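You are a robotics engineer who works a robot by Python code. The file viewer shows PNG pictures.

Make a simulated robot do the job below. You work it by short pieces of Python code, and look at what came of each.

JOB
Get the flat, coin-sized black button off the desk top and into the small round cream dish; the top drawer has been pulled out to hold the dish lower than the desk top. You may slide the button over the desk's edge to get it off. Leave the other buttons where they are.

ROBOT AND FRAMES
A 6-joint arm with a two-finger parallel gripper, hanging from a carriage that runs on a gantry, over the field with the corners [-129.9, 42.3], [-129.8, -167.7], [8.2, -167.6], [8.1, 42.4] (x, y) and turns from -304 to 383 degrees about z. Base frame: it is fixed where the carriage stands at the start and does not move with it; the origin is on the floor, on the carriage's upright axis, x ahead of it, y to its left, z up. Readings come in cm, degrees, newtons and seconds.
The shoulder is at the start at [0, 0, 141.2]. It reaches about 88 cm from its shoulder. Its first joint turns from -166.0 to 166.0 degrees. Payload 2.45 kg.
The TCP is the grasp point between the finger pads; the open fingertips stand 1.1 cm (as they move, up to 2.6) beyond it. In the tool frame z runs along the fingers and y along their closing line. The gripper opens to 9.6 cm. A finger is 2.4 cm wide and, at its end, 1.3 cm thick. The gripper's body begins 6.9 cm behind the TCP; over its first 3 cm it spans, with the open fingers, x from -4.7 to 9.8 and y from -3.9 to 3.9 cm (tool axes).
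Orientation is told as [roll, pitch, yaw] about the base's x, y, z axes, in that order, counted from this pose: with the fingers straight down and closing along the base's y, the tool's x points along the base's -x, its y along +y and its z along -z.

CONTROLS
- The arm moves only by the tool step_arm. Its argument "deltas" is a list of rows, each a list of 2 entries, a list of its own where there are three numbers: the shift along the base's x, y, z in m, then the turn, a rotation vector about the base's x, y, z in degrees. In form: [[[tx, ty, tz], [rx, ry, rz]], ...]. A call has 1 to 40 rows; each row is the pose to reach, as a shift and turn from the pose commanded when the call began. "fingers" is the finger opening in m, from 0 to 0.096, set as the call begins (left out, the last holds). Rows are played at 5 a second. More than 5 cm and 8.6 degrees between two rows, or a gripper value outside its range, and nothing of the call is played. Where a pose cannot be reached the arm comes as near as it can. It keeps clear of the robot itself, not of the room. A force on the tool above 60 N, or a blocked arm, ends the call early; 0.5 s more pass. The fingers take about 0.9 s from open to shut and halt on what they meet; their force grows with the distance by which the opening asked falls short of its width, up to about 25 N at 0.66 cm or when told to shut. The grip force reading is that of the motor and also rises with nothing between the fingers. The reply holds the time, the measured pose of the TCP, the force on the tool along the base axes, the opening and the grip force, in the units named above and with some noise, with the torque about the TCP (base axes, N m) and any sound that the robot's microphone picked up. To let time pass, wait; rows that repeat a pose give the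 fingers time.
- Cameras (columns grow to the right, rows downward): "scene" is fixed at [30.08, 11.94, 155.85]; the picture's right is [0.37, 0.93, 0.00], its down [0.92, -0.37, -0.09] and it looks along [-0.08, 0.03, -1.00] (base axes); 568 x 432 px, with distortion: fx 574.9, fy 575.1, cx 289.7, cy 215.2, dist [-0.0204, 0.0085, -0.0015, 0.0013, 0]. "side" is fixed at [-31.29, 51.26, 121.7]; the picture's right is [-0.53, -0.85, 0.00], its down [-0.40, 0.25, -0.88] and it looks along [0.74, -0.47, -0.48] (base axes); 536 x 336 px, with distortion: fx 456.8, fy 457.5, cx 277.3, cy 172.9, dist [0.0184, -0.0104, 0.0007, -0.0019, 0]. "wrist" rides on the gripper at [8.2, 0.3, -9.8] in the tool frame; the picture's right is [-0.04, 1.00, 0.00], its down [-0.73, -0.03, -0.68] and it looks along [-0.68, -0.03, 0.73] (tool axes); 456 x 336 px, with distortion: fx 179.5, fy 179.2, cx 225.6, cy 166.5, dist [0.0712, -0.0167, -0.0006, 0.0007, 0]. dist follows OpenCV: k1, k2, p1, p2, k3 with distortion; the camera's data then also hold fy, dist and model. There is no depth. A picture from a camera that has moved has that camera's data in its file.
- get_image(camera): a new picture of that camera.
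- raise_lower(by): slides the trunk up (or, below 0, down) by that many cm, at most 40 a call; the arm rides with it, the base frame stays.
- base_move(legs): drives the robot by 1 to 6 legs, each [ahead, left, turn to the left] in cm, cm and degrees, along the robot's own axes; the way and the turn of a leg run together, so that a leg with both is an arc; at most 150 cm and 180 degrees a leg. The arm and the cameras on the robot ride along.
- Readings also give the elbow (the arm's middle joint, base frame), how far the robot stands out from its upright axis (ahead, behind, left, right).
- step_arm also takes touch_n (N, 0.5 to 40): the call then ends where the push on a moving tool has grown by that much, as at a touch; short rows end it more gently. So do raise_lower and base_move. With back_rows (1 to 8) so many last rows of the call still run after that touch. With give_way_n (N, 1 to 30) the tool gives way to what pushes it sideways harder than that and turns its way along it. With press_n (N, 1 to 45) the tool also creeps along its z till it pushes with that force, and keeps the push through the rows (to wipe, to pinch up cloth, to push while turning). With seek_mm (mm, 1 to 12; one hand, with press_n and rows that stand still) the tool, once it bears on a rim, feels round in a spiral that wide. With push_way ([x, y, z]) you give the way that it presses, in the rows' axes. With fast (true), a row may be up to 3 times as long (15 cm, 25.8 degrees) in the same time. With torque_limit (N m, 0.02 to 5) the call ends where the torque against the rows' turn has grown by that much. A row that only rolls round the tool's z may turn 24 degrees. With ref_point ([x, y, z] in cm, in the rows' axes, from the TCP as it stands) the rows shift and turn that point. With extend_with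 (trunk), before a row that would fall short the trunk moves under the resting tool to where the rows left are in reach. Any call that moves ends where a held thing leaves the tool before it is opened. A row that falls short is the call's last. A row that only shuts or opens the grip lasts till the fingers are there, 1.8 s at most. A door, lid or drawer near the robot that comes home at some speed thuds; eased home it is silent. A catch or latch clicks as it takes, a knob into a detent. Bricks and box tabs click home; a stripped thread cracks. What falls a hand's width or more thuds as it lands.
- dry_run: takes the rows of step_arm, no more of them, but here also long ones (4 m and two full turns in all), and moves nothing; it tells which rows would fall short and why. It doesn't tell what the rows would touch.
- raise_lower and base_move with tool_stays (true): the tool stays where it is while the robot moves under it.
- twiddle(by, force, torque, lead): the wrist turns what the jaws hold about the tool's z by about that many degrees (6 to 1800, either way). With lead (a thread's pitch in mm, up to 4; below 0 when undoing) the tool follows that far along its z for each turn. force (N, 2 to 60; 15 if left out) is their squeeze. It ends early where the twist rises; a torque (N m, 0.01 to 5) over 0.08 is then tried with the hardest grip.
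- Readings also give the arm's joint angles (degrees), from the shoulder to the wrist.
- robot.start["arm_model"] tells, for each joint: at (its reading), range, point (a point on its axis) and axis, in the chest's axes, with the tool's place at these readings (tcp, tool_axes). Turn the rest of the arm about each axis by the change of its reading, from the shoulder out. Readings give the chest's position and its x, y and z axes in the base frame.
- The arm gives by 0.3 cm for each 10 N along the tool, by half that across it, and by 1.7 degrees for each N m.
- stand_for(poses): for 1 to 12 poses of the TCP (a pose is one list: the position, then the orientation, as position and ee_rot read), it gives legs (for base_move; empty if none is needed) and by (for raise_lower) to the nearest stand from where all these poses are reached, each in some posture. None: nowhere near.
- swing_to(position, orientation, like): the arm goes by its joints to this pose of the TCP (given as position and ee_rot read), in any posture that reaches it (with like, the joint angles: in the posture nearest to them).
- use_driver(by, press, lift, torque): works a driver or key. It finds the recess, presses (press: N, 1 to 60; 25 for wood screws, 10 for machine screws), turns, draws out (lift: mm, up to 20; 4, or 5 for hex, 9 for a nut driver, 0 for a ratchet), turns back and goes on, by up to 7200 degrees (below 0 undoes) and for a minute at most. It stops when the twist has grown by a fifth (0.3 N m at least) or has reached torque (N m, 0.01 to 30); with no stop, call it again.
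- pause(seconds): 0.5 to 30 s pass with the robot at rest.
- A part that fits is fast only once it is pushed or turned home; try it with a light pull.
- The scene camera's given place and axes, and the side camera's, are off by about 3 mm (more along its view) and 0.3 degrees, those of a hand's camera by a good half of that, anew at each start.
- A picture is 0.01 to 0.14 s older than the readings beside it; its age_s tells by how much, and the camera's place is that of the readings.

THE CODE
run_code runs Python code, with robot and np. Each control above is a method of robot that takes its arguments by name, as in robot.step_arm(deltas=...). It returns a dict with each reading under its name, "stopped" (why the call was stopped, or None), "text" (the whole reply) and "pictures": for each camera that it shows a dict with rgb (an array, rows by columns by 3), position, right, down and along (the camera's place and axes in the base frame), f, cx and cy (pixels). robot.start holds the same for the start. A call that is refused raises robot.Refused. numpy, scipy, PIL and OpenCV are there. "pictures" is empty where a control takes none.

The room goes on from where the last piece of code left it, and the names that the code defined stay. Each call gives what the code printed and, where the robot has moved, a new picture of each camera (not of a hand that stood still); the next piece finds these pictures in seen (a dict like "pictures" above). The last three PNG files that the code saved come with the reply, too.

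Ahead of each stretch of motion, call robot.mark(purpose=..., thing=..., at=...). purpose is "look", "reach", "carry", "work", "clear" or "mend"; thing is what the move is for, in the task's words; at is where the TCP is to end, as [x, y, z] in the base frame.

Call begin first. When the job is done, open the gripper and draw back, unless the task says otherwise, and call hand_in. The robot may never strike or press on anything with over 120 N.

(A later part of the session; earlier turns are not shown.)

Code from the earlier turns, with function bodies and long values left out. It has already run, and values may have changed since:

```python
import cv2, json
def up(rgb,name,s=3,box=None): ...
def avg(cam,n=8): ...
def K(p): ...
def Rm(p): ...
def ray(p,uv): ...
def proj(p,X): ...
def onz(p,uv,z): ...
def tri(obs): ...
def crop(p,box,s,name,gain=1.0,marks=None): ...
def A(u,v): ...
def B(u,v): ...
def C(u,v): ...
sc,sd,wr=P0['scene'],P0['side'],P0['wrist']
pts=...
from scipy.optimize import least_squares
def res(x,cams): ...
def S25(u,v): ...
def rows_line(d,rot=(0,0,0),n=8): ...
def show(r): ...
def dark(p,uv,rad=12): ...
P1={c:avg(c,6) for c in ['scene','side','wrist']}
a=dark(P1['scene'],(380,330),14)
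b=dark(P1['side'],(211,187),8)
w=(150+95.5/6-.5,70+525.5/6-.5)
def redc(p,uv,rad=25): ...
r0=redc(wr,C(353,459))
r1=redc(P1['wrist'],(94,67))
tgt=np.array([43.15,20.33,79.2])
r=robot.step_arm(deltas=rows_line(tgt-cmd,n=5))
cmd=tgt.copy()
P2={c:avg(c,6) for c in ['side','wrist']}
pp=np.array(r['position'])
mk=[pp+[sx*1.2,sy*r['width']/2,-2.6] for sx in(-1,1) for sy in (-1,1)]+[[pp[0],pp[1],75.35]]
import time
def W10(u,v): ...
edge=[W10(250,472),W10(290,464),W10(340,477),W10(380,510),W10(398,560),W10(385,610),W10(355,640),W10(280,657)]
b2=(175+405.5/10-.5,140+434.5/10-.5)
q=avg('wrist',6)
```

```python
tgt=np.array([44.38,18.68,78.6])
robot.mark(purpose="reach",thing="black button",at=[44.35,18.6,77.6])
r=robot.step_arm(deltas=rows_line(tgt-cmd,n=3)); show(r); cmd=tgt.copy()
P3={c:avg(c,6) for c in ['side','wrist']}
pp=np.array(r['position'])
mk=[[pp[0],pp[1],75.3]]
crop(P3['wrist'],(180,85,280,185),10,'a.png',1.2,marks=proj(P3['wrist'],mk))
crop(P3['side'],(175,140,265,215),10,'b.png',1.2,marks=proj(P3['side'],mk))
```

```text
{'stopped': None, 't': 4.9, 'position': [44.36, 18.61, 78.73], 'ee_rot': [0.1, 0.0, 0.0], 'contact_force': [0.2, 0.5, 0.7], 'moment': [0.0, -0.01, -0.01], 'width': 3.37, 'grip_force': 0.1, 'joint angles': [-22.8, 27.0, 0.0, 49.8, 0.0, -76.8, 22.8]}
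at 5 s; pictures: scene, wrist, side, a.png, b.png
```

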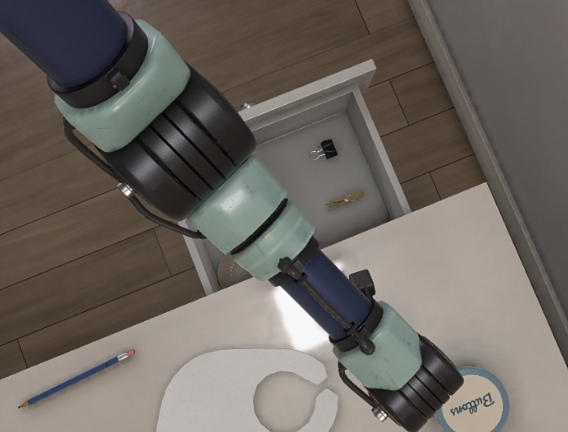

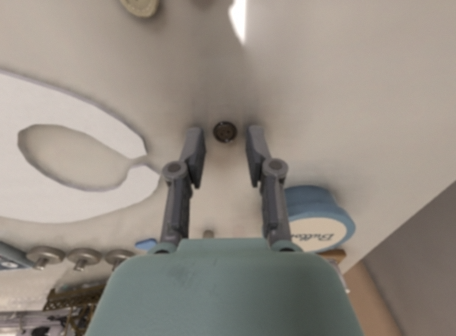

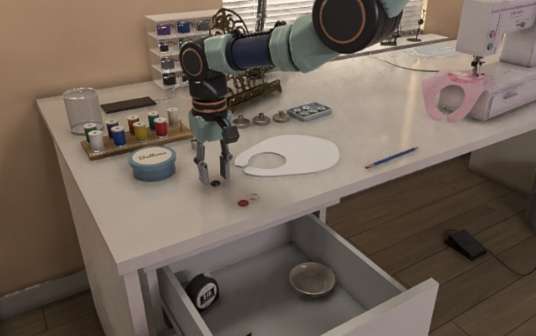

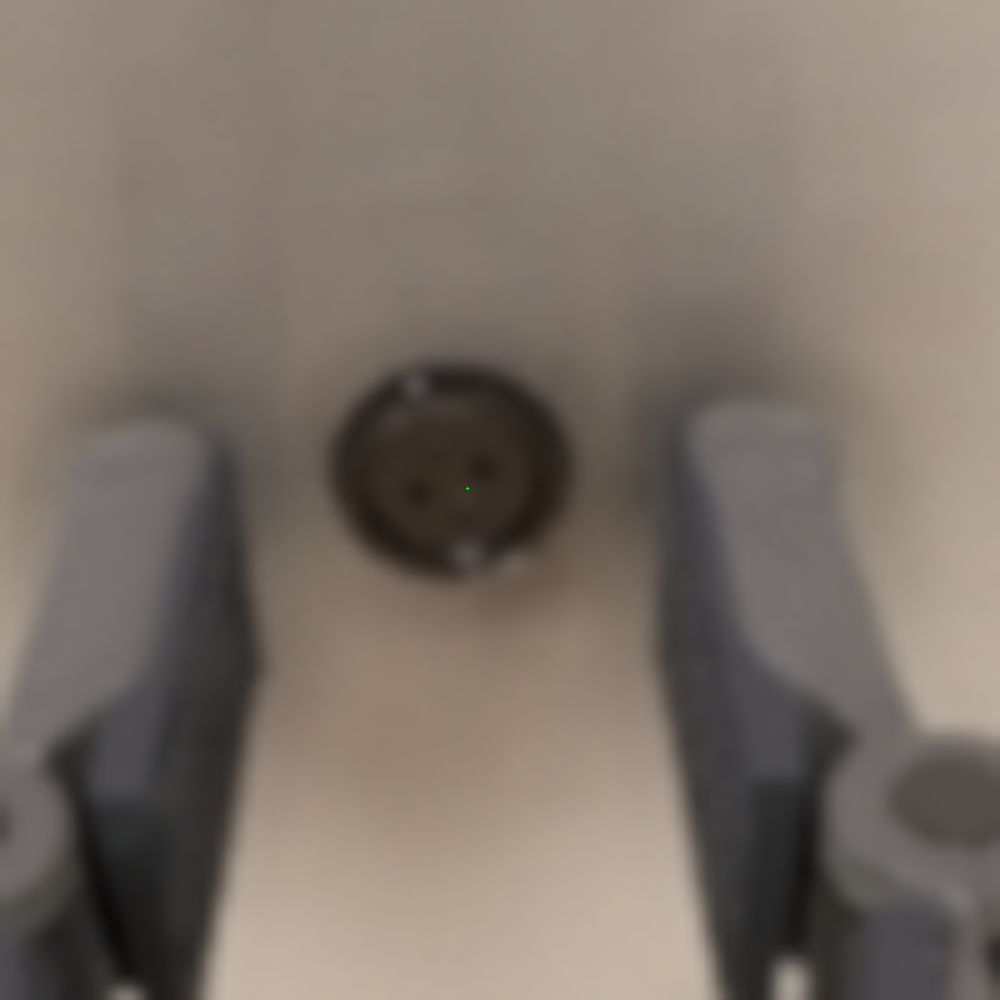

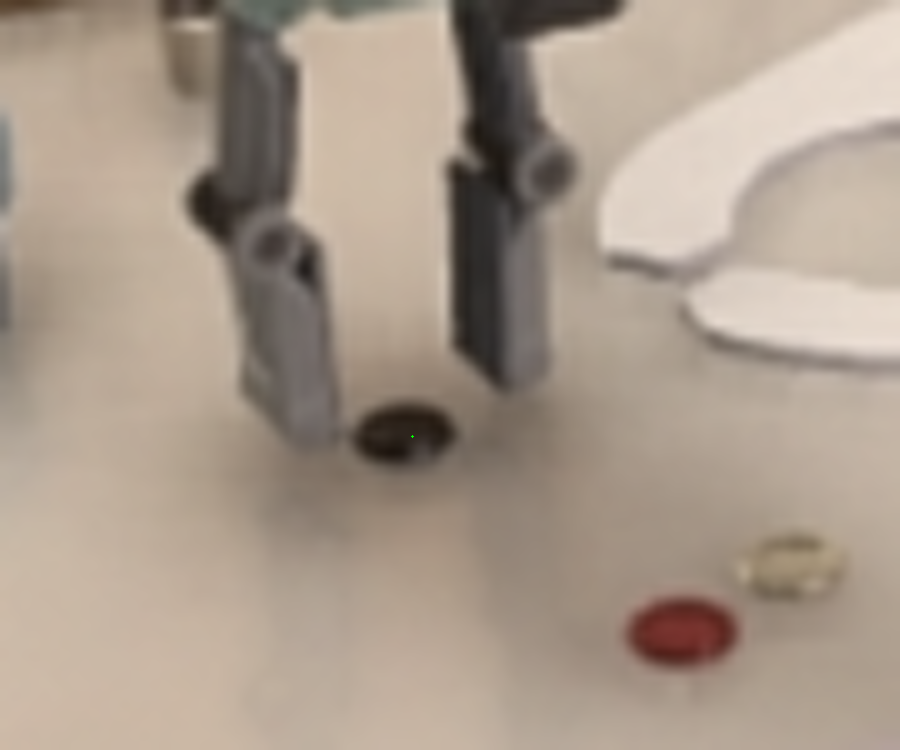

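```python
robot.mark(purpose="reach",thing="black button",at=[44.3,18.6,77.6])
zs=[0.2,0.4,0.55,0.7,0.8,0.9,1.0,1.1,1.2,1.3,1.4,1.5,1.6]
r=robot.step_arm(deltas=[[[-0.001*min(1,z/.4),0,-z/100],[0,0,0]] for z in zs],touch_n=2.5); print(r['text'])
P4={c:avg(c,6) for c in ['side','wrist']}
crop(P4['wrist'],(180,85,280,185),10,'a.png',1.3)
crop(P4['side'],(175,140,265,215),10,'b.png',1.3)
```

```text
t: 7.3
position: [44.31, 18.61, 77.6]
ee_rot: [0.0, 0.0, 0.0]
contact_force: [-1.0, -0.5, -0.2]
moment: [-0.01, 0.01, 0.01]
width: 3.37
grip_force: 0.1
joint angles: [-22.9, 27.8, 0.0, 46.4, 0.0, -74.2, 22.9]
elbow: [18.53, 7.72, 111.65]
joints allow a turn about the tool's z of: [150.0, -190.0]
trunk travel left (down, up): [-52.6, 7.6]
robot x, y, heading: [0.44, -0.17, -0.0]
stands out: [49.1, 9.4, 23.6, 9.4]
chest position: [-0.07, 0.04, 141.23]
chest axes: [[1.0, 0.0, 0.0], [0.0, 1.0, 0.0], [0.0, 0.0, 1.0]]
stopped in row 10: the force on the tool changed by as much as was asked; the commanded pose now lies on the row's line, as far along as the tool got
at 7 s; pictures: scene, wrist, side, a.png, b.png
```

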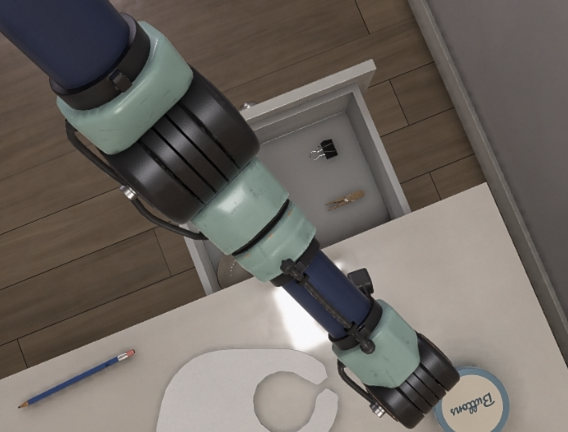

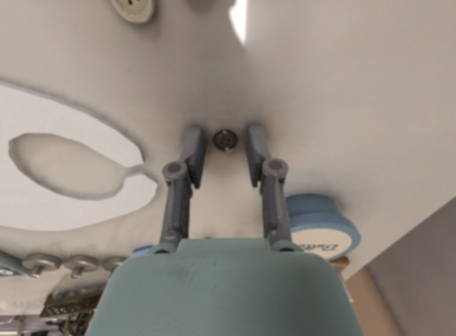

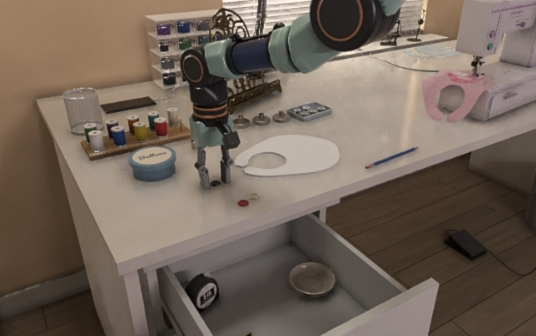

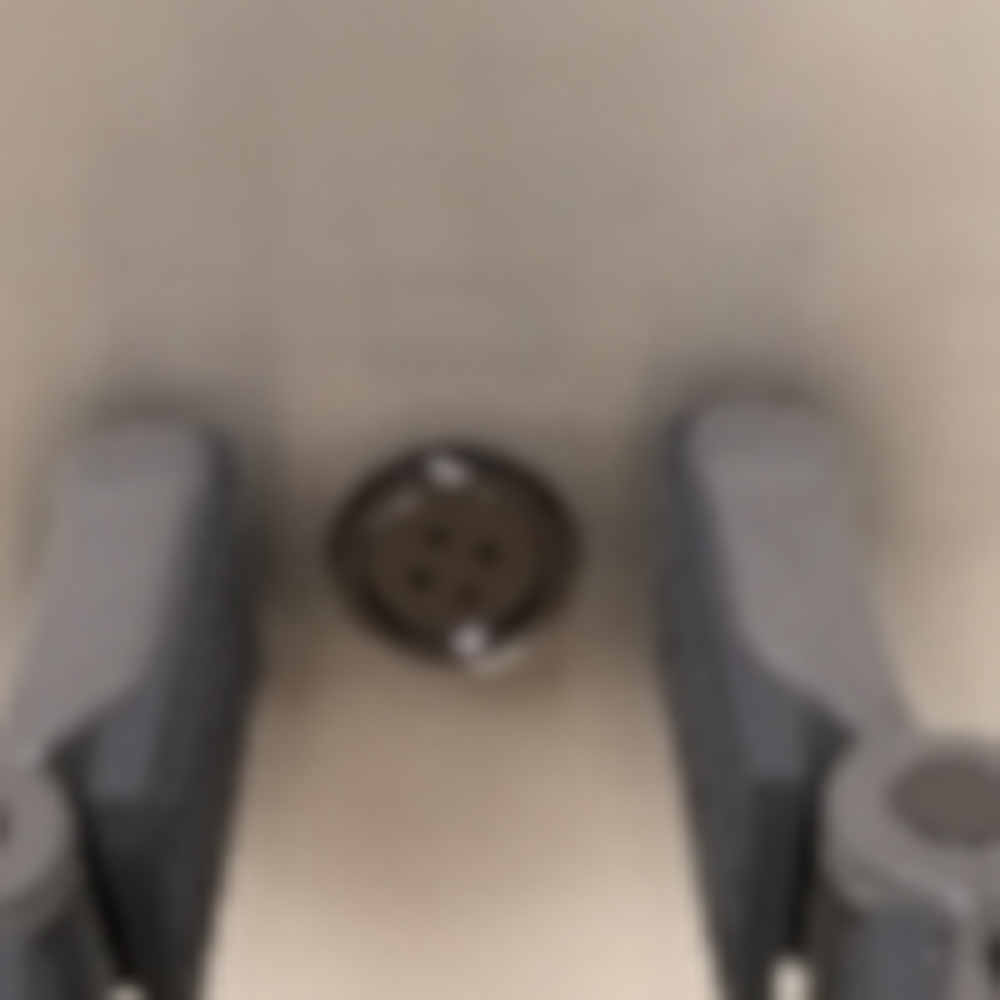

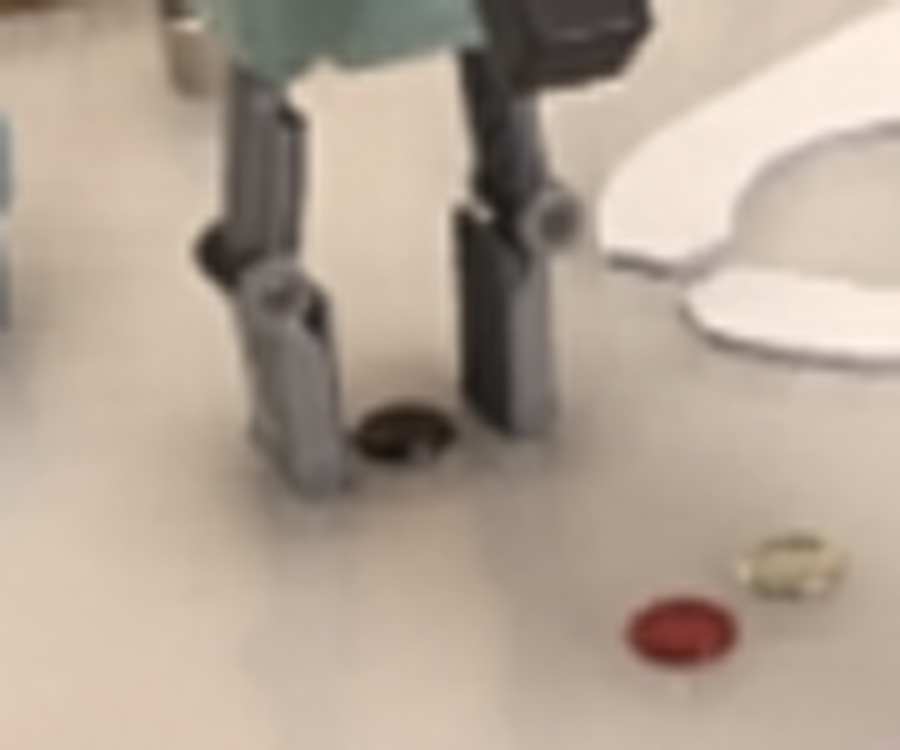

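```python
robot.mark(purpose="reach",thing="black button",at=[44.3,18.6,77.6])
r=robot.step_arm(deltas=[[[0,0,-0.0003],[0,0,0]]]*3,fingers=0.017); show(r)
P5={c:avg(c,6) for c in ['side','wrist']}
crop(P5['wrist'],(180,85,280,185),10,'a.png',1.3)
crop(P5['side'],(175,140,265,215),10,'b.png',1.3)
```

```text
{'stopped': None, 't': 8.6, 'position': [44.33, 18.62, 77.64], 'ee_rot': [0.0, 0.0, 0.0], 'contact_force': [-0.8, 0.0, 3.1], 'moment': [0.01, 0.02, 0.02], 'width': 2.16, 'grip_force': 14.2, 'joint angles': [-22.9, 27.8, 0.0, 46.4, 0.0, -74.2, 22.8]}
at 9 s; pictures: scene, wrist, side, a.png, b.png
```

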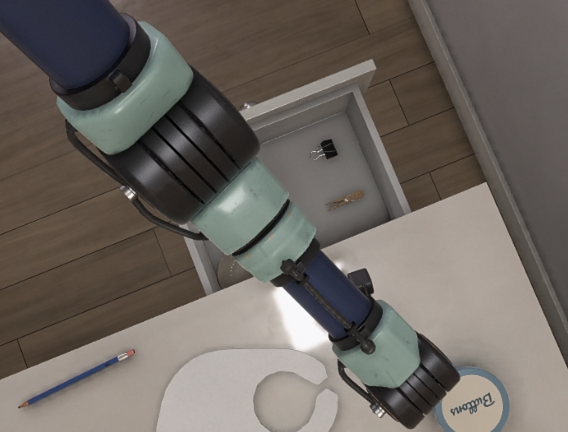

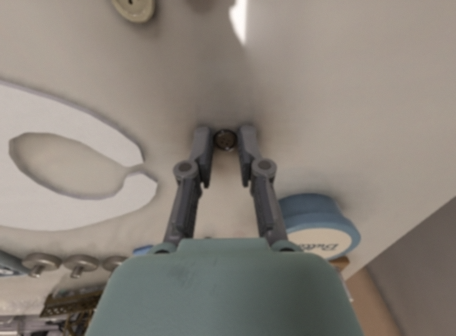

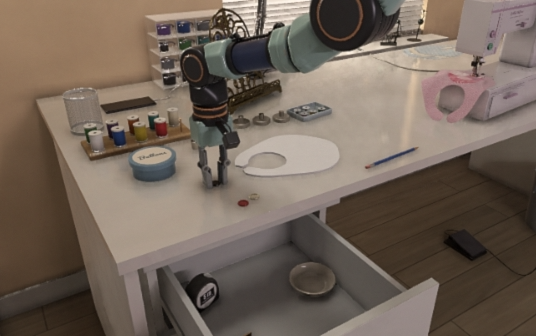

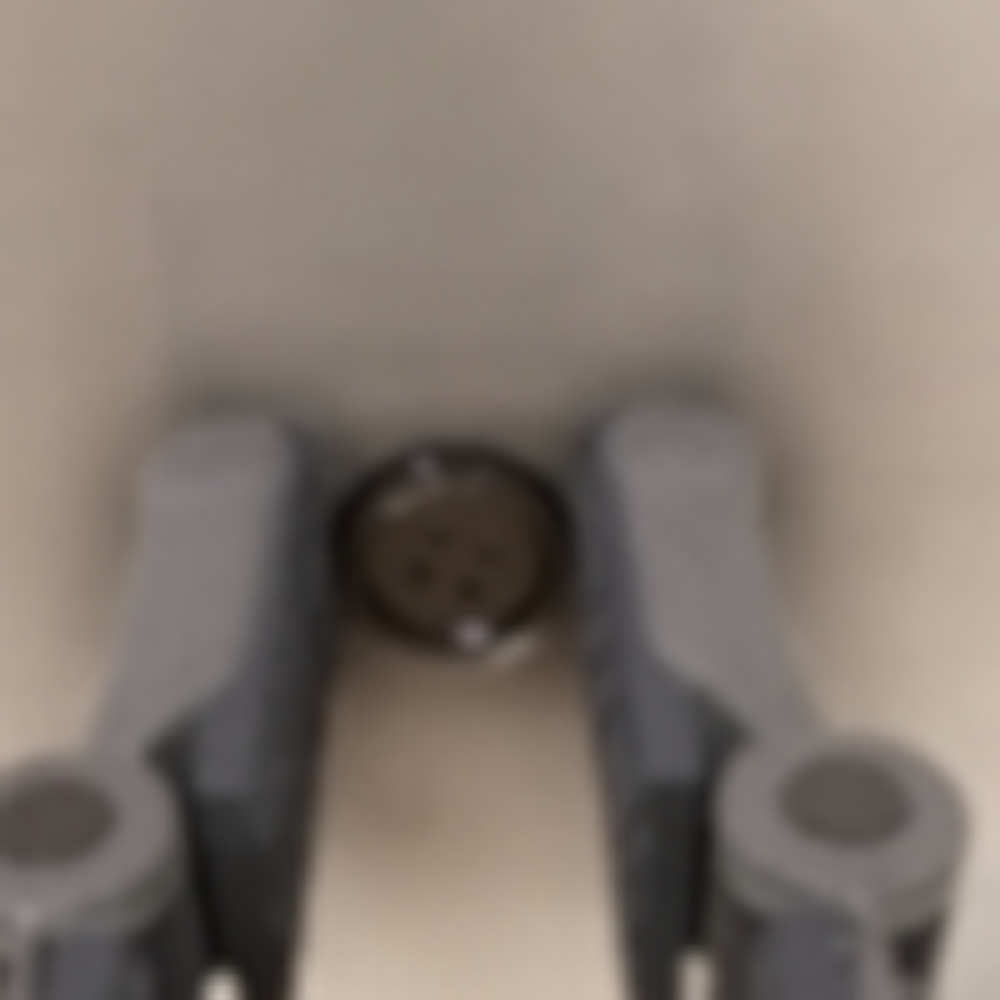

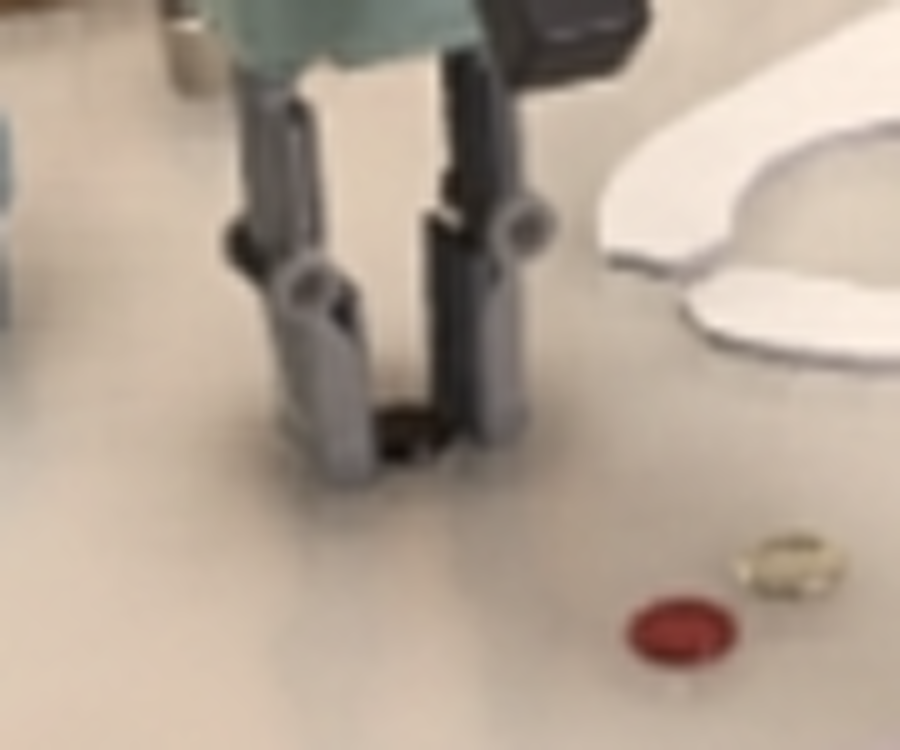

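```python
robot.mark(purpose="carry",thing="black button",at=[27.5,4.7,55.8])
r=robot.step_arm(deltas=rows_line([0,0,2.2],n=4)); show(r)
P6={c:avg(c,6) for c in ['side','wrist']}
crop(P6['wrist'],(180,85,280,185),10,'a.png',1.3)
crop(P6['side'],(175,130,265,205),10,'b.png',1.3)
p=np.array(r['position'])
def bez(cp,s):
    cp=[np.array(c,float) for c in cp]
    while len(cp)>1: cp=[a*(1-s)+b*s for a,b in zip(cp,cp[1:])]
    return cp[0]
n=13; t=np.arange(1,n+1)/n; ss=3*t**2-2*t**3
cp=[p,[41,9,81.2],[35,4.8,81.2],[24.8,4.8,80.0]]
carry=[[list(map(float,(bez(cp,s)-p)/100)),[0,float(-20*s),0]] for s in ss]
print(robot.dry_run(deltas=carry)['text'])
```

```text
{'stopped': None, 't': 9.9, 'position': [44.2, 18.64, 79.79], 'ee_rot': [0.0, 0.0, 0.0], 'contact_force': [-0.5, 0.1, 0.5], 'moment': [-0.02, 0.0, -0.02], 'width': 2.16, 'grip_force': 14.2, 'joint angles': [-22.9, 25.9, 0.0, 53.9, 0.0, -79.8, 22.9]}
every row is in reach
at 10 s; pictures: scene, wrist, side, a.png, b.png
```

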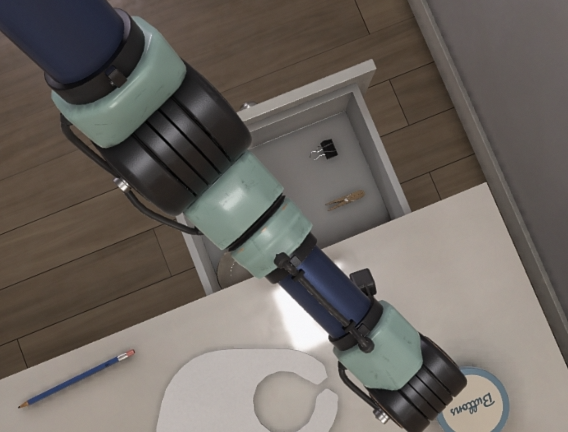

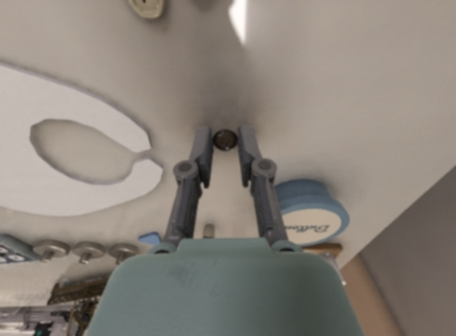

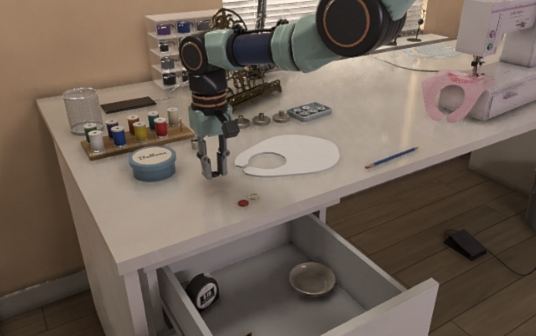

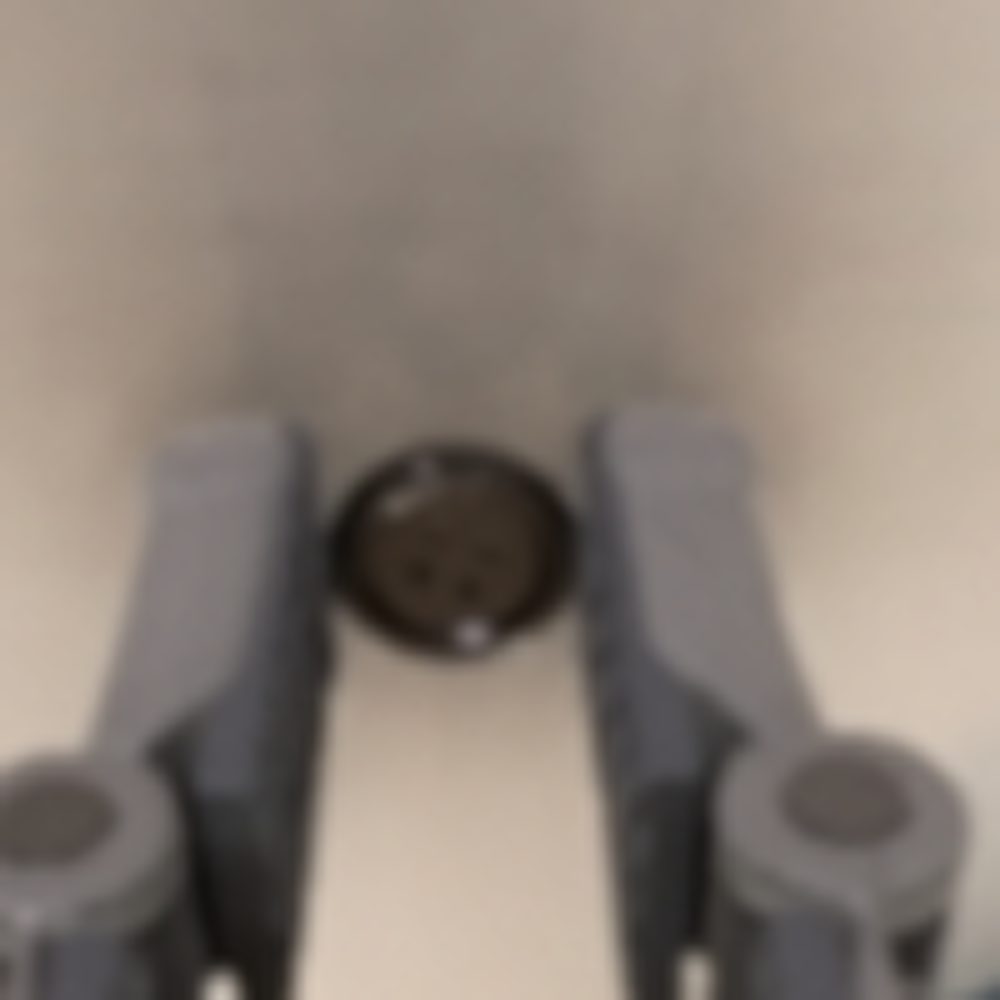

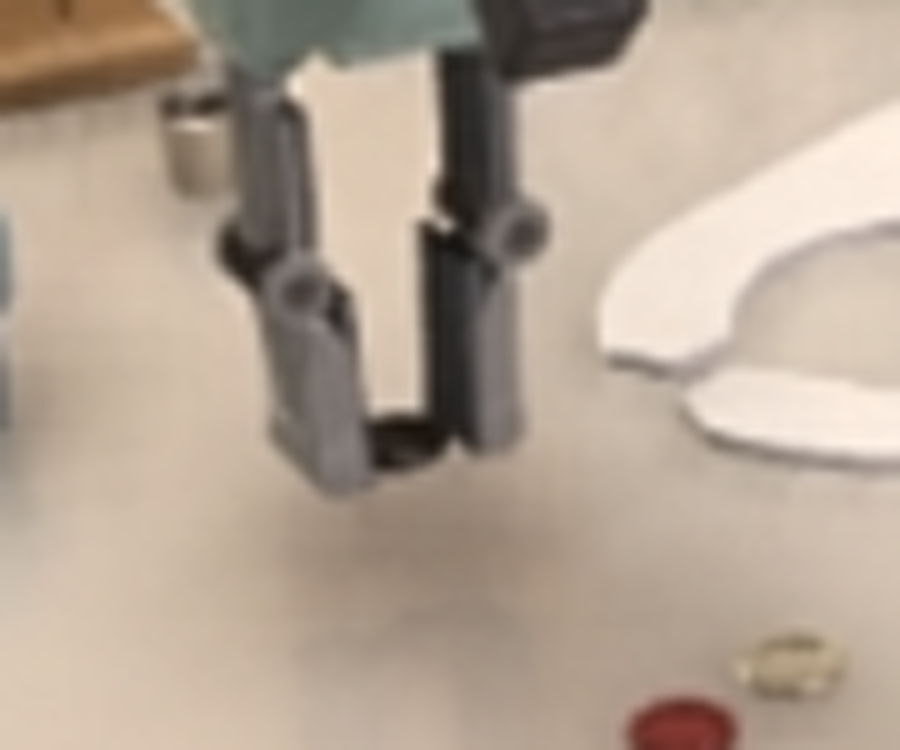

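```python
robot.mark(purpose="carry",thing="black button",at=[27.5,4.7,55.8])
r=robot.step_arm(deltas=carry); print(r['text'])
P7={c:avg(c,6) for c in ['side','wrist']}
th=np.linspace(0,2*np.pi,40)
ring=np.c_[28.65+5.1*np.cos(th),4.55+5.1*np.sin(th),0*th+55.2]
crop(P7['wrist'],(130,0,330,180),5,'a.png',1.3,marks=proj(P7['wrist'],ring))
crop(P7['side'],(200,90,450,336),4,'b.png',1.3,marks=proj(P7['side'],ring))
```

```text
t: 12.8
position: [24.82, 4.71, 80.06]
ee_rot: [0.2, -19.9, 0.0]
contact_force: [0.4, 0.0, -0.3]
moment: [-0.02, 0.02, -0.01]
width: 2.16
grip_force: 14.5
joint angles: [-15.3, -25.5, 0.0, 109.4, -5.5, -64.6, 16.7]
elbow: [-11.53, -3.4, 107.51]
joints allow a turn about the tool's z of: [150.0, -190.0]
trunk travel left (down, up): [-52.6, 7.6]
robot x, y, heading: [0.44, -0.17, -0.0]
stands out: [33.1, 18.2, 11.9, 9.4]
chest position: [-0.07, 0.04, 141.24]
chest axes: [[1.0, 0.0, 0.0], [0.0, 1.0, 0.0], [0.0, 0.0, 1.0]]
at 13 s; pictures: scene, wrist, side, a.png, b.png
```

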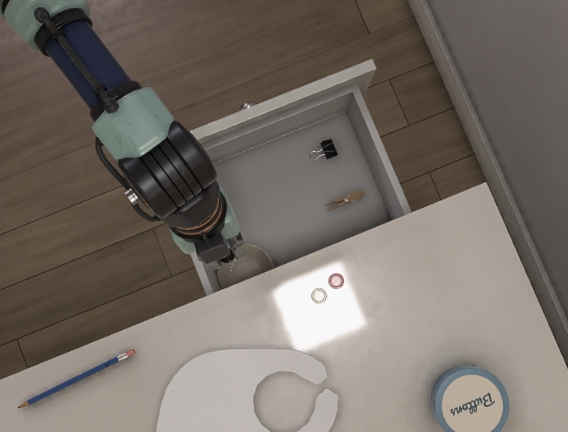

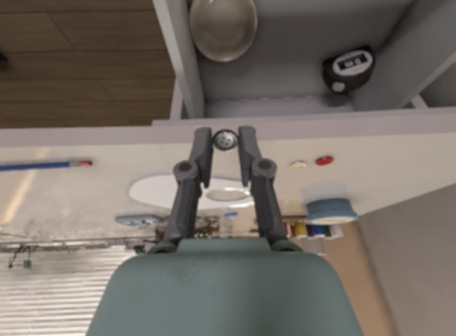

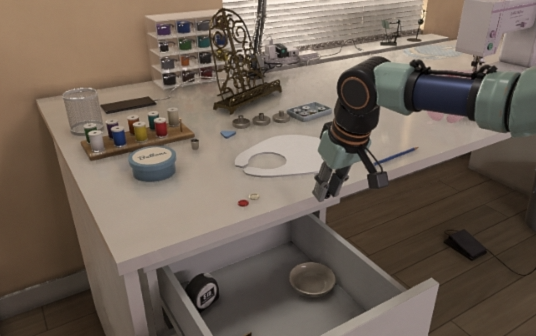

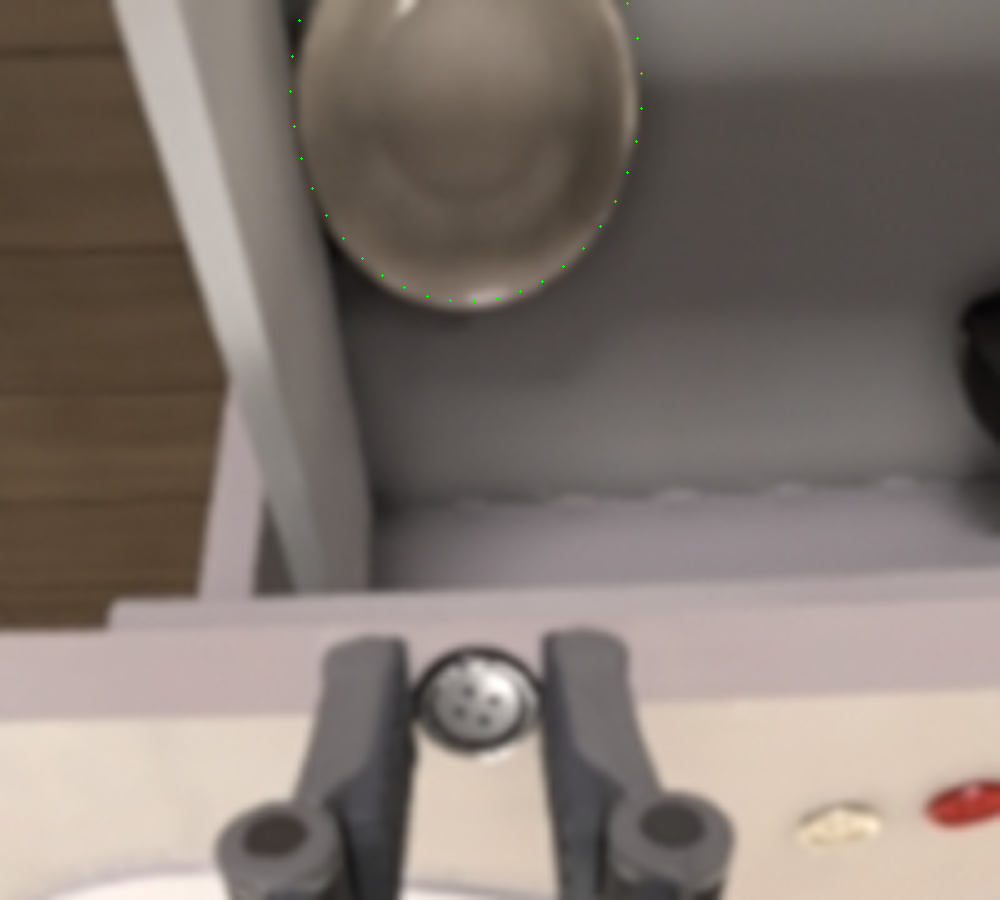

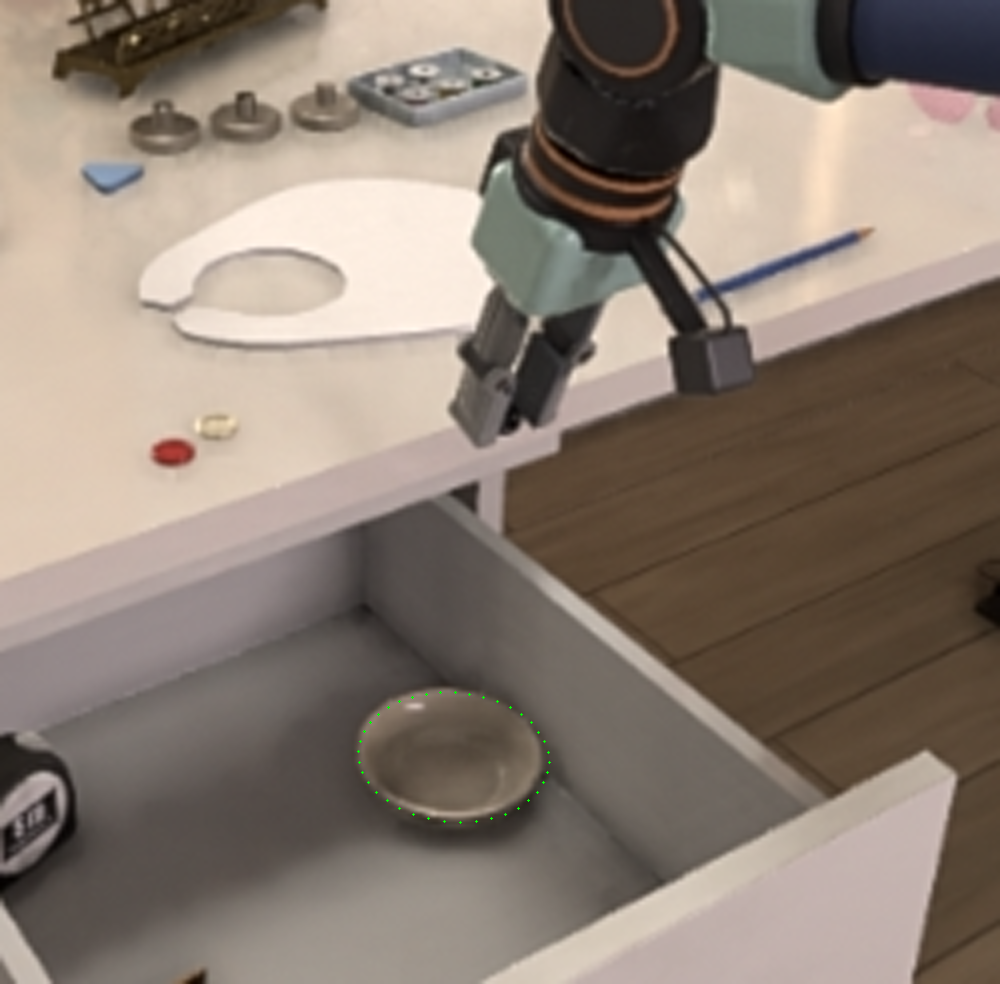

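```python
P7['scene']=avg('scene',6)
from scipy.spatial.transform import Rotation as Rot
def tool(r): return np.array(r['position']),Rot.from_euler('xyz',r['ee_rot'],degrees=True).as_matrix()@np.diag([-1,1,-1.])
o,Rt=tool(r)
box=np.array([[x,y,z] for x in(-4.7,4) for y in(-3.9,3.9) for z in(-6.9,-9.9,-13)])@Rt.T+o
print(box.round(1))
crop(P7['scene'],(150,170,290,300),7,'a.png',1.5,marks=proj(P7['scene'],box))
crop(P7['side'],(300,100,410,210),9,'b.png',1.5,marks=proj(P7['side'],box))
def W5(u,v): return (130+(u+.5)/5-.5,(v+.5)/5-.5)
print('edge',onz(P7['wrist'],W5(150,718),75.1),onz(P7['wrist'],W5(800,695),75.1))
print('wall inner top',onz(P7['wrist'],W5(178,10),64.2),onz(P7['wrist'],W5(270,370),64.2))
```

```text
[[26.9  0.8 88.1]
 [25.9  0.8 91. ]
 [24.8  0.8 93.9]
 [26.9  8.6 88.2]
 [25.9  8.6 91. ]
 [24.8  8.6 93.9]
 [18.7  0.8 85.2]
 [17.7  0.8 88. ]
 [16.6  0.8 90.9]
 [18.7  8.6 85.2]
 [17.7  8.6 88. ]
 [16.6  8.6 90.9]]
edge [29.82733329 -2.55720135 75.1       ] [29.78351694 11.40762304 75.1       ]
wall inner top [22.33054943 -0.71915783 64.2       ] [29.59715261 -0.81486078 64.2       ]
at 13 s; pictures: a.png, b.png
```

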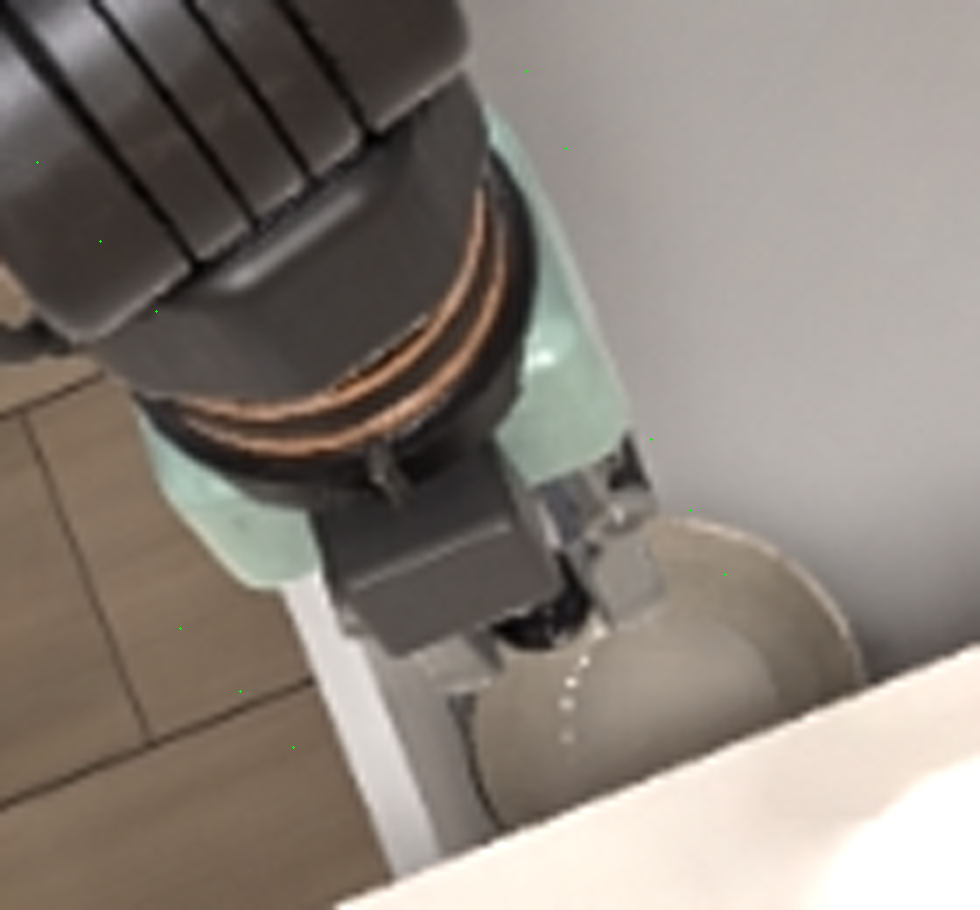

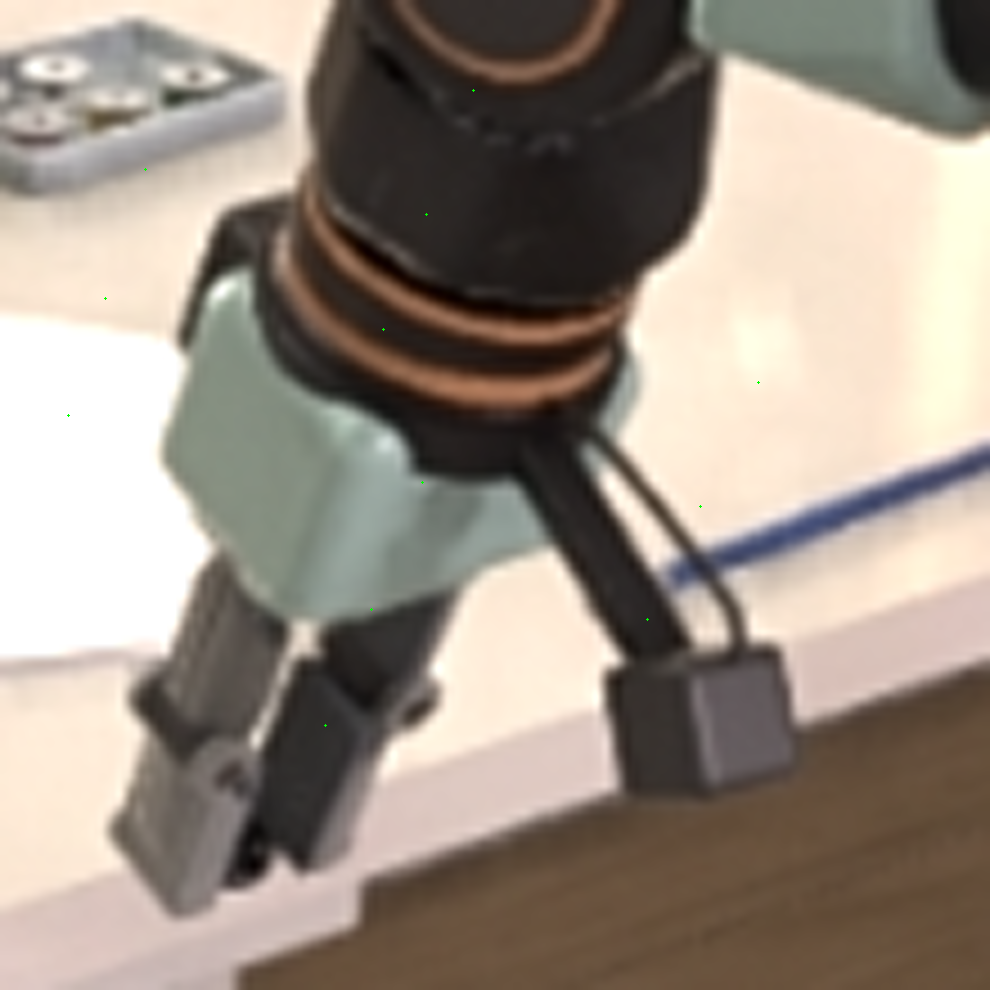

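```python
robot.mark(purpose="carry",thing="black button",at=[27.8,4.7,55.8])
r=robot.raise_lower(by=-19); print(r['text'])
P8={c:avg(c,6) for c in ['side','wrist']}
ring=np.c_[28.8+5.05*np.cos(th),4.55+5.05*np.sin(th),0*th+55.2]
crop(P8['wrist'],(130,20,330,200),5,'a.png',1.3,marks=proj(P8['wrist'],ring))
crop(P8['side'],(240,170,440,336),5,'b.png',1.4,marks=proj(P8['side'],ring))
```

```text
t: 15.6
position: [24.94, 4.91, 61.1]
ee_rot: [0.2, -19.9, 0.0]
contact_force: [0.8, 0.4, 0.0]
moment: [0.0, 0.01, -0.01]
width: 2.16
grip_force: 14.5
joint angles: [-15.3, -25.4, 0.0, 109.4, -5.5, -64.7, 16.7]
elbow: [-11.41, -2.99, 88.84]
trunk travel left (down, up): [-33.6, 26.6]
robot x, y, heading: [0.44, -0.17, -0.0]
stands out: [33.1, 18.2, 11.9, 9.4]
chest position: [0.03, 0.02, 122.18]
chest axes: [[1.0, 0.0, 0.0], [0.0, 1.0, 0.0], [0.0, 0.0, 1.0]]
at 16 s; pictures: scene, wrist, side, a.png, b.png
```

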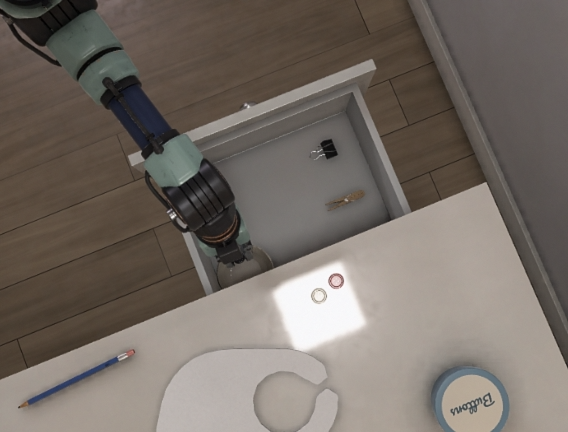

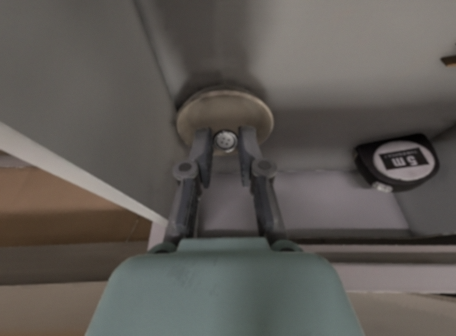

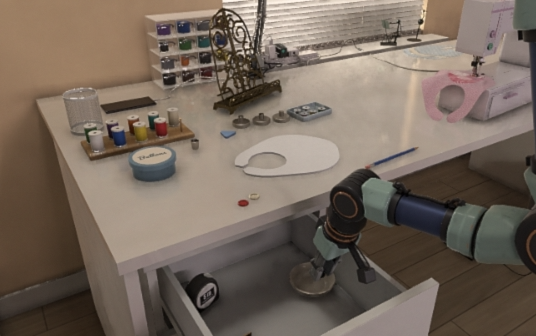

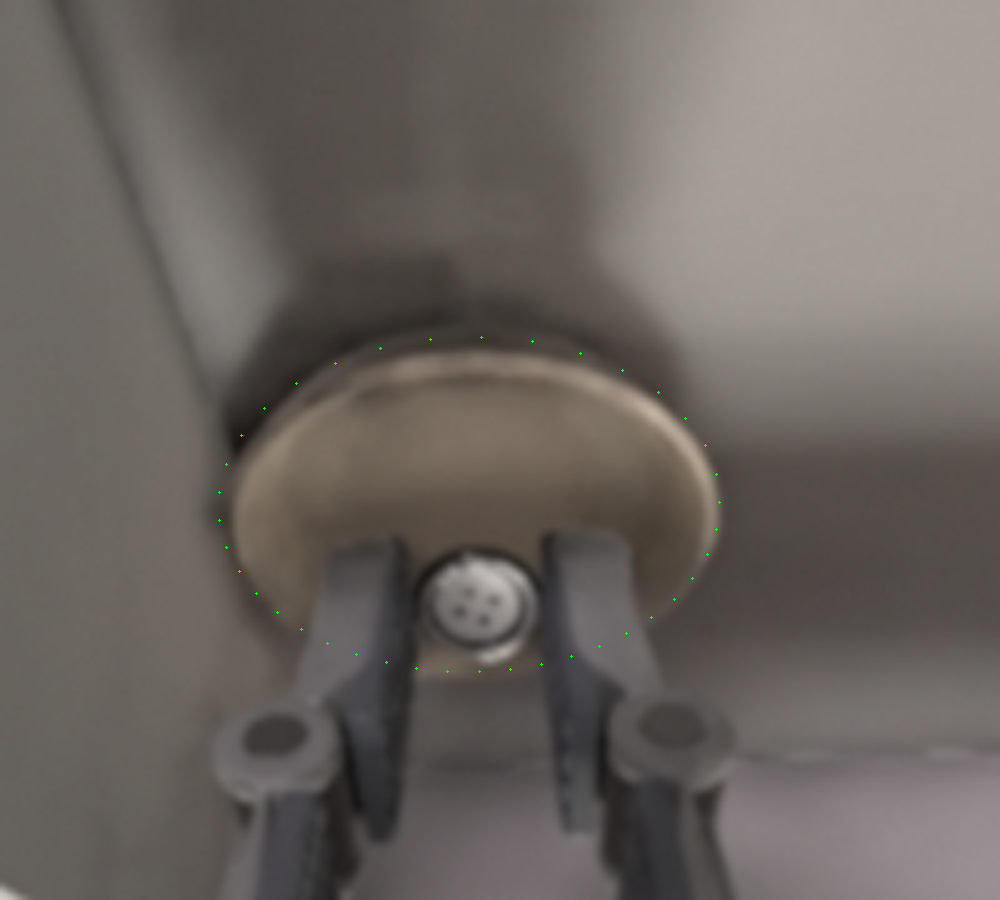

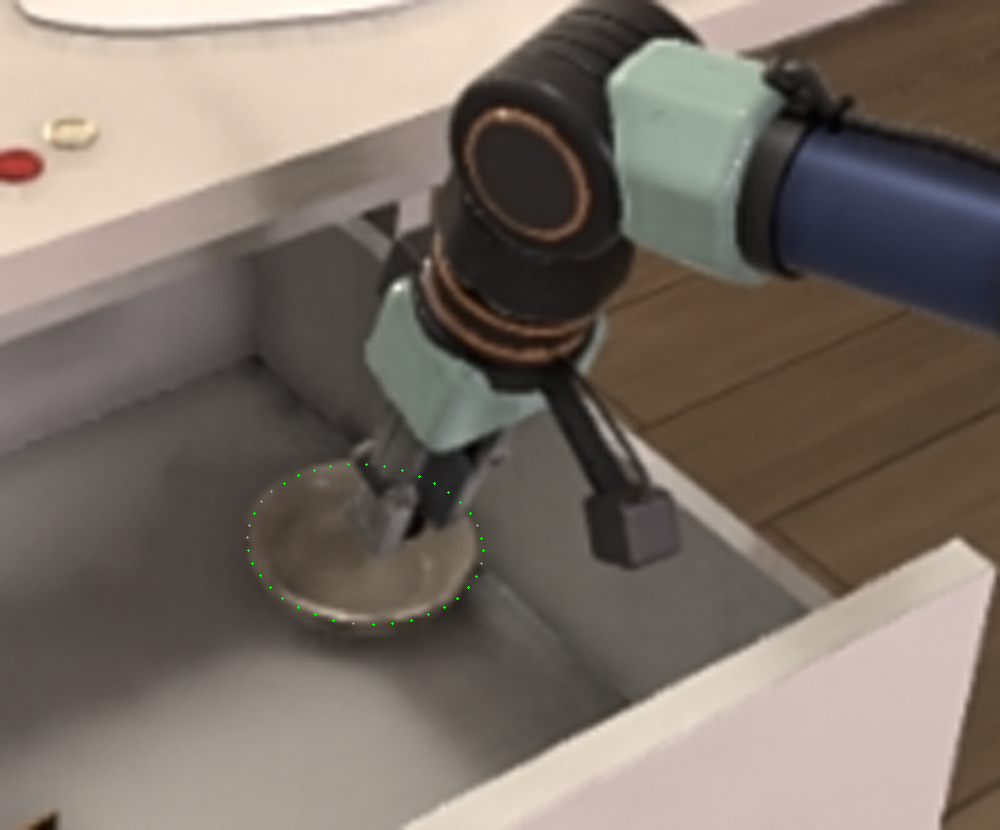

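```python
p=np.array(r['position'])
way=[[25.2,4.9,60.9],[25.7,4.87,60.5],[26.3,4.84,59.9],[26.9,4.8,59.1],[27.4,4.77,58.2],[27.7,4.75,57.4],[27.85,4.75,56.8],[27.9,4.75,56.4]]+[[27.9,4.75,z] for z in np.arange(56.15,55.1,-0.15)]
rows=[[list(map(float,(np.array(w)-p)/100)),[0,0,0]] for w in way]
d=robot.dry_run(deltas=rows); print(d['text'])
if 'every row' in d['text']:
    robot.mark(purpose="carry",thing="black button",at=[27.9,4.75,55.6])
    r=robot.step_arm(deltas=rows,touch_n=2.5); print(r['text'])
P9={c:avg(c,6) for c in ['side','wrist']}
crop(P9['wrist'],(130,60,330,240),5,'a.png',1.3)
crop(P9['side'],(270,210,400,326),8,'b.png',1.4)
```

```text
every row is in reach
t: 18.8
position: [27.99, 4.66, 56.59]
ee_rot: [0.2, -19.9, 0.1]
contact_force: [-0.8, 0.1, 0.9]
moment: [-0.04, -0.01, -0.05]
width: 2.16
grip_force: 14.5
joint angles: [-12.7, -19.0, 0.0, 96.5, -4.8, -58.1, 14.4]
elbow: [-7.88, -1.62, 87.67]
joints allow a turn about the tool's z of: [150.0, -180.0]
trunk travel left (down, up): [-33.6, 26.6]
robot x, y, heading: [0.44, -0.17, -0.0]
stands out: [33.1, 14.6, 11.9, 9.4]
chest position: [0.03, 0.02, 122.18]
chest axes: [[1.0, 0.0, 0.0], [0.0, 1.0, 0.0], [0.0, 0.0, 1.0]]
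stopped in row 9: the force on the tool changed by as much as was asked; the commanded pose now lies on the row's line, as far along as the tool got
at 19 s; pictures: scene, wrist, side, a.png, b.png
```

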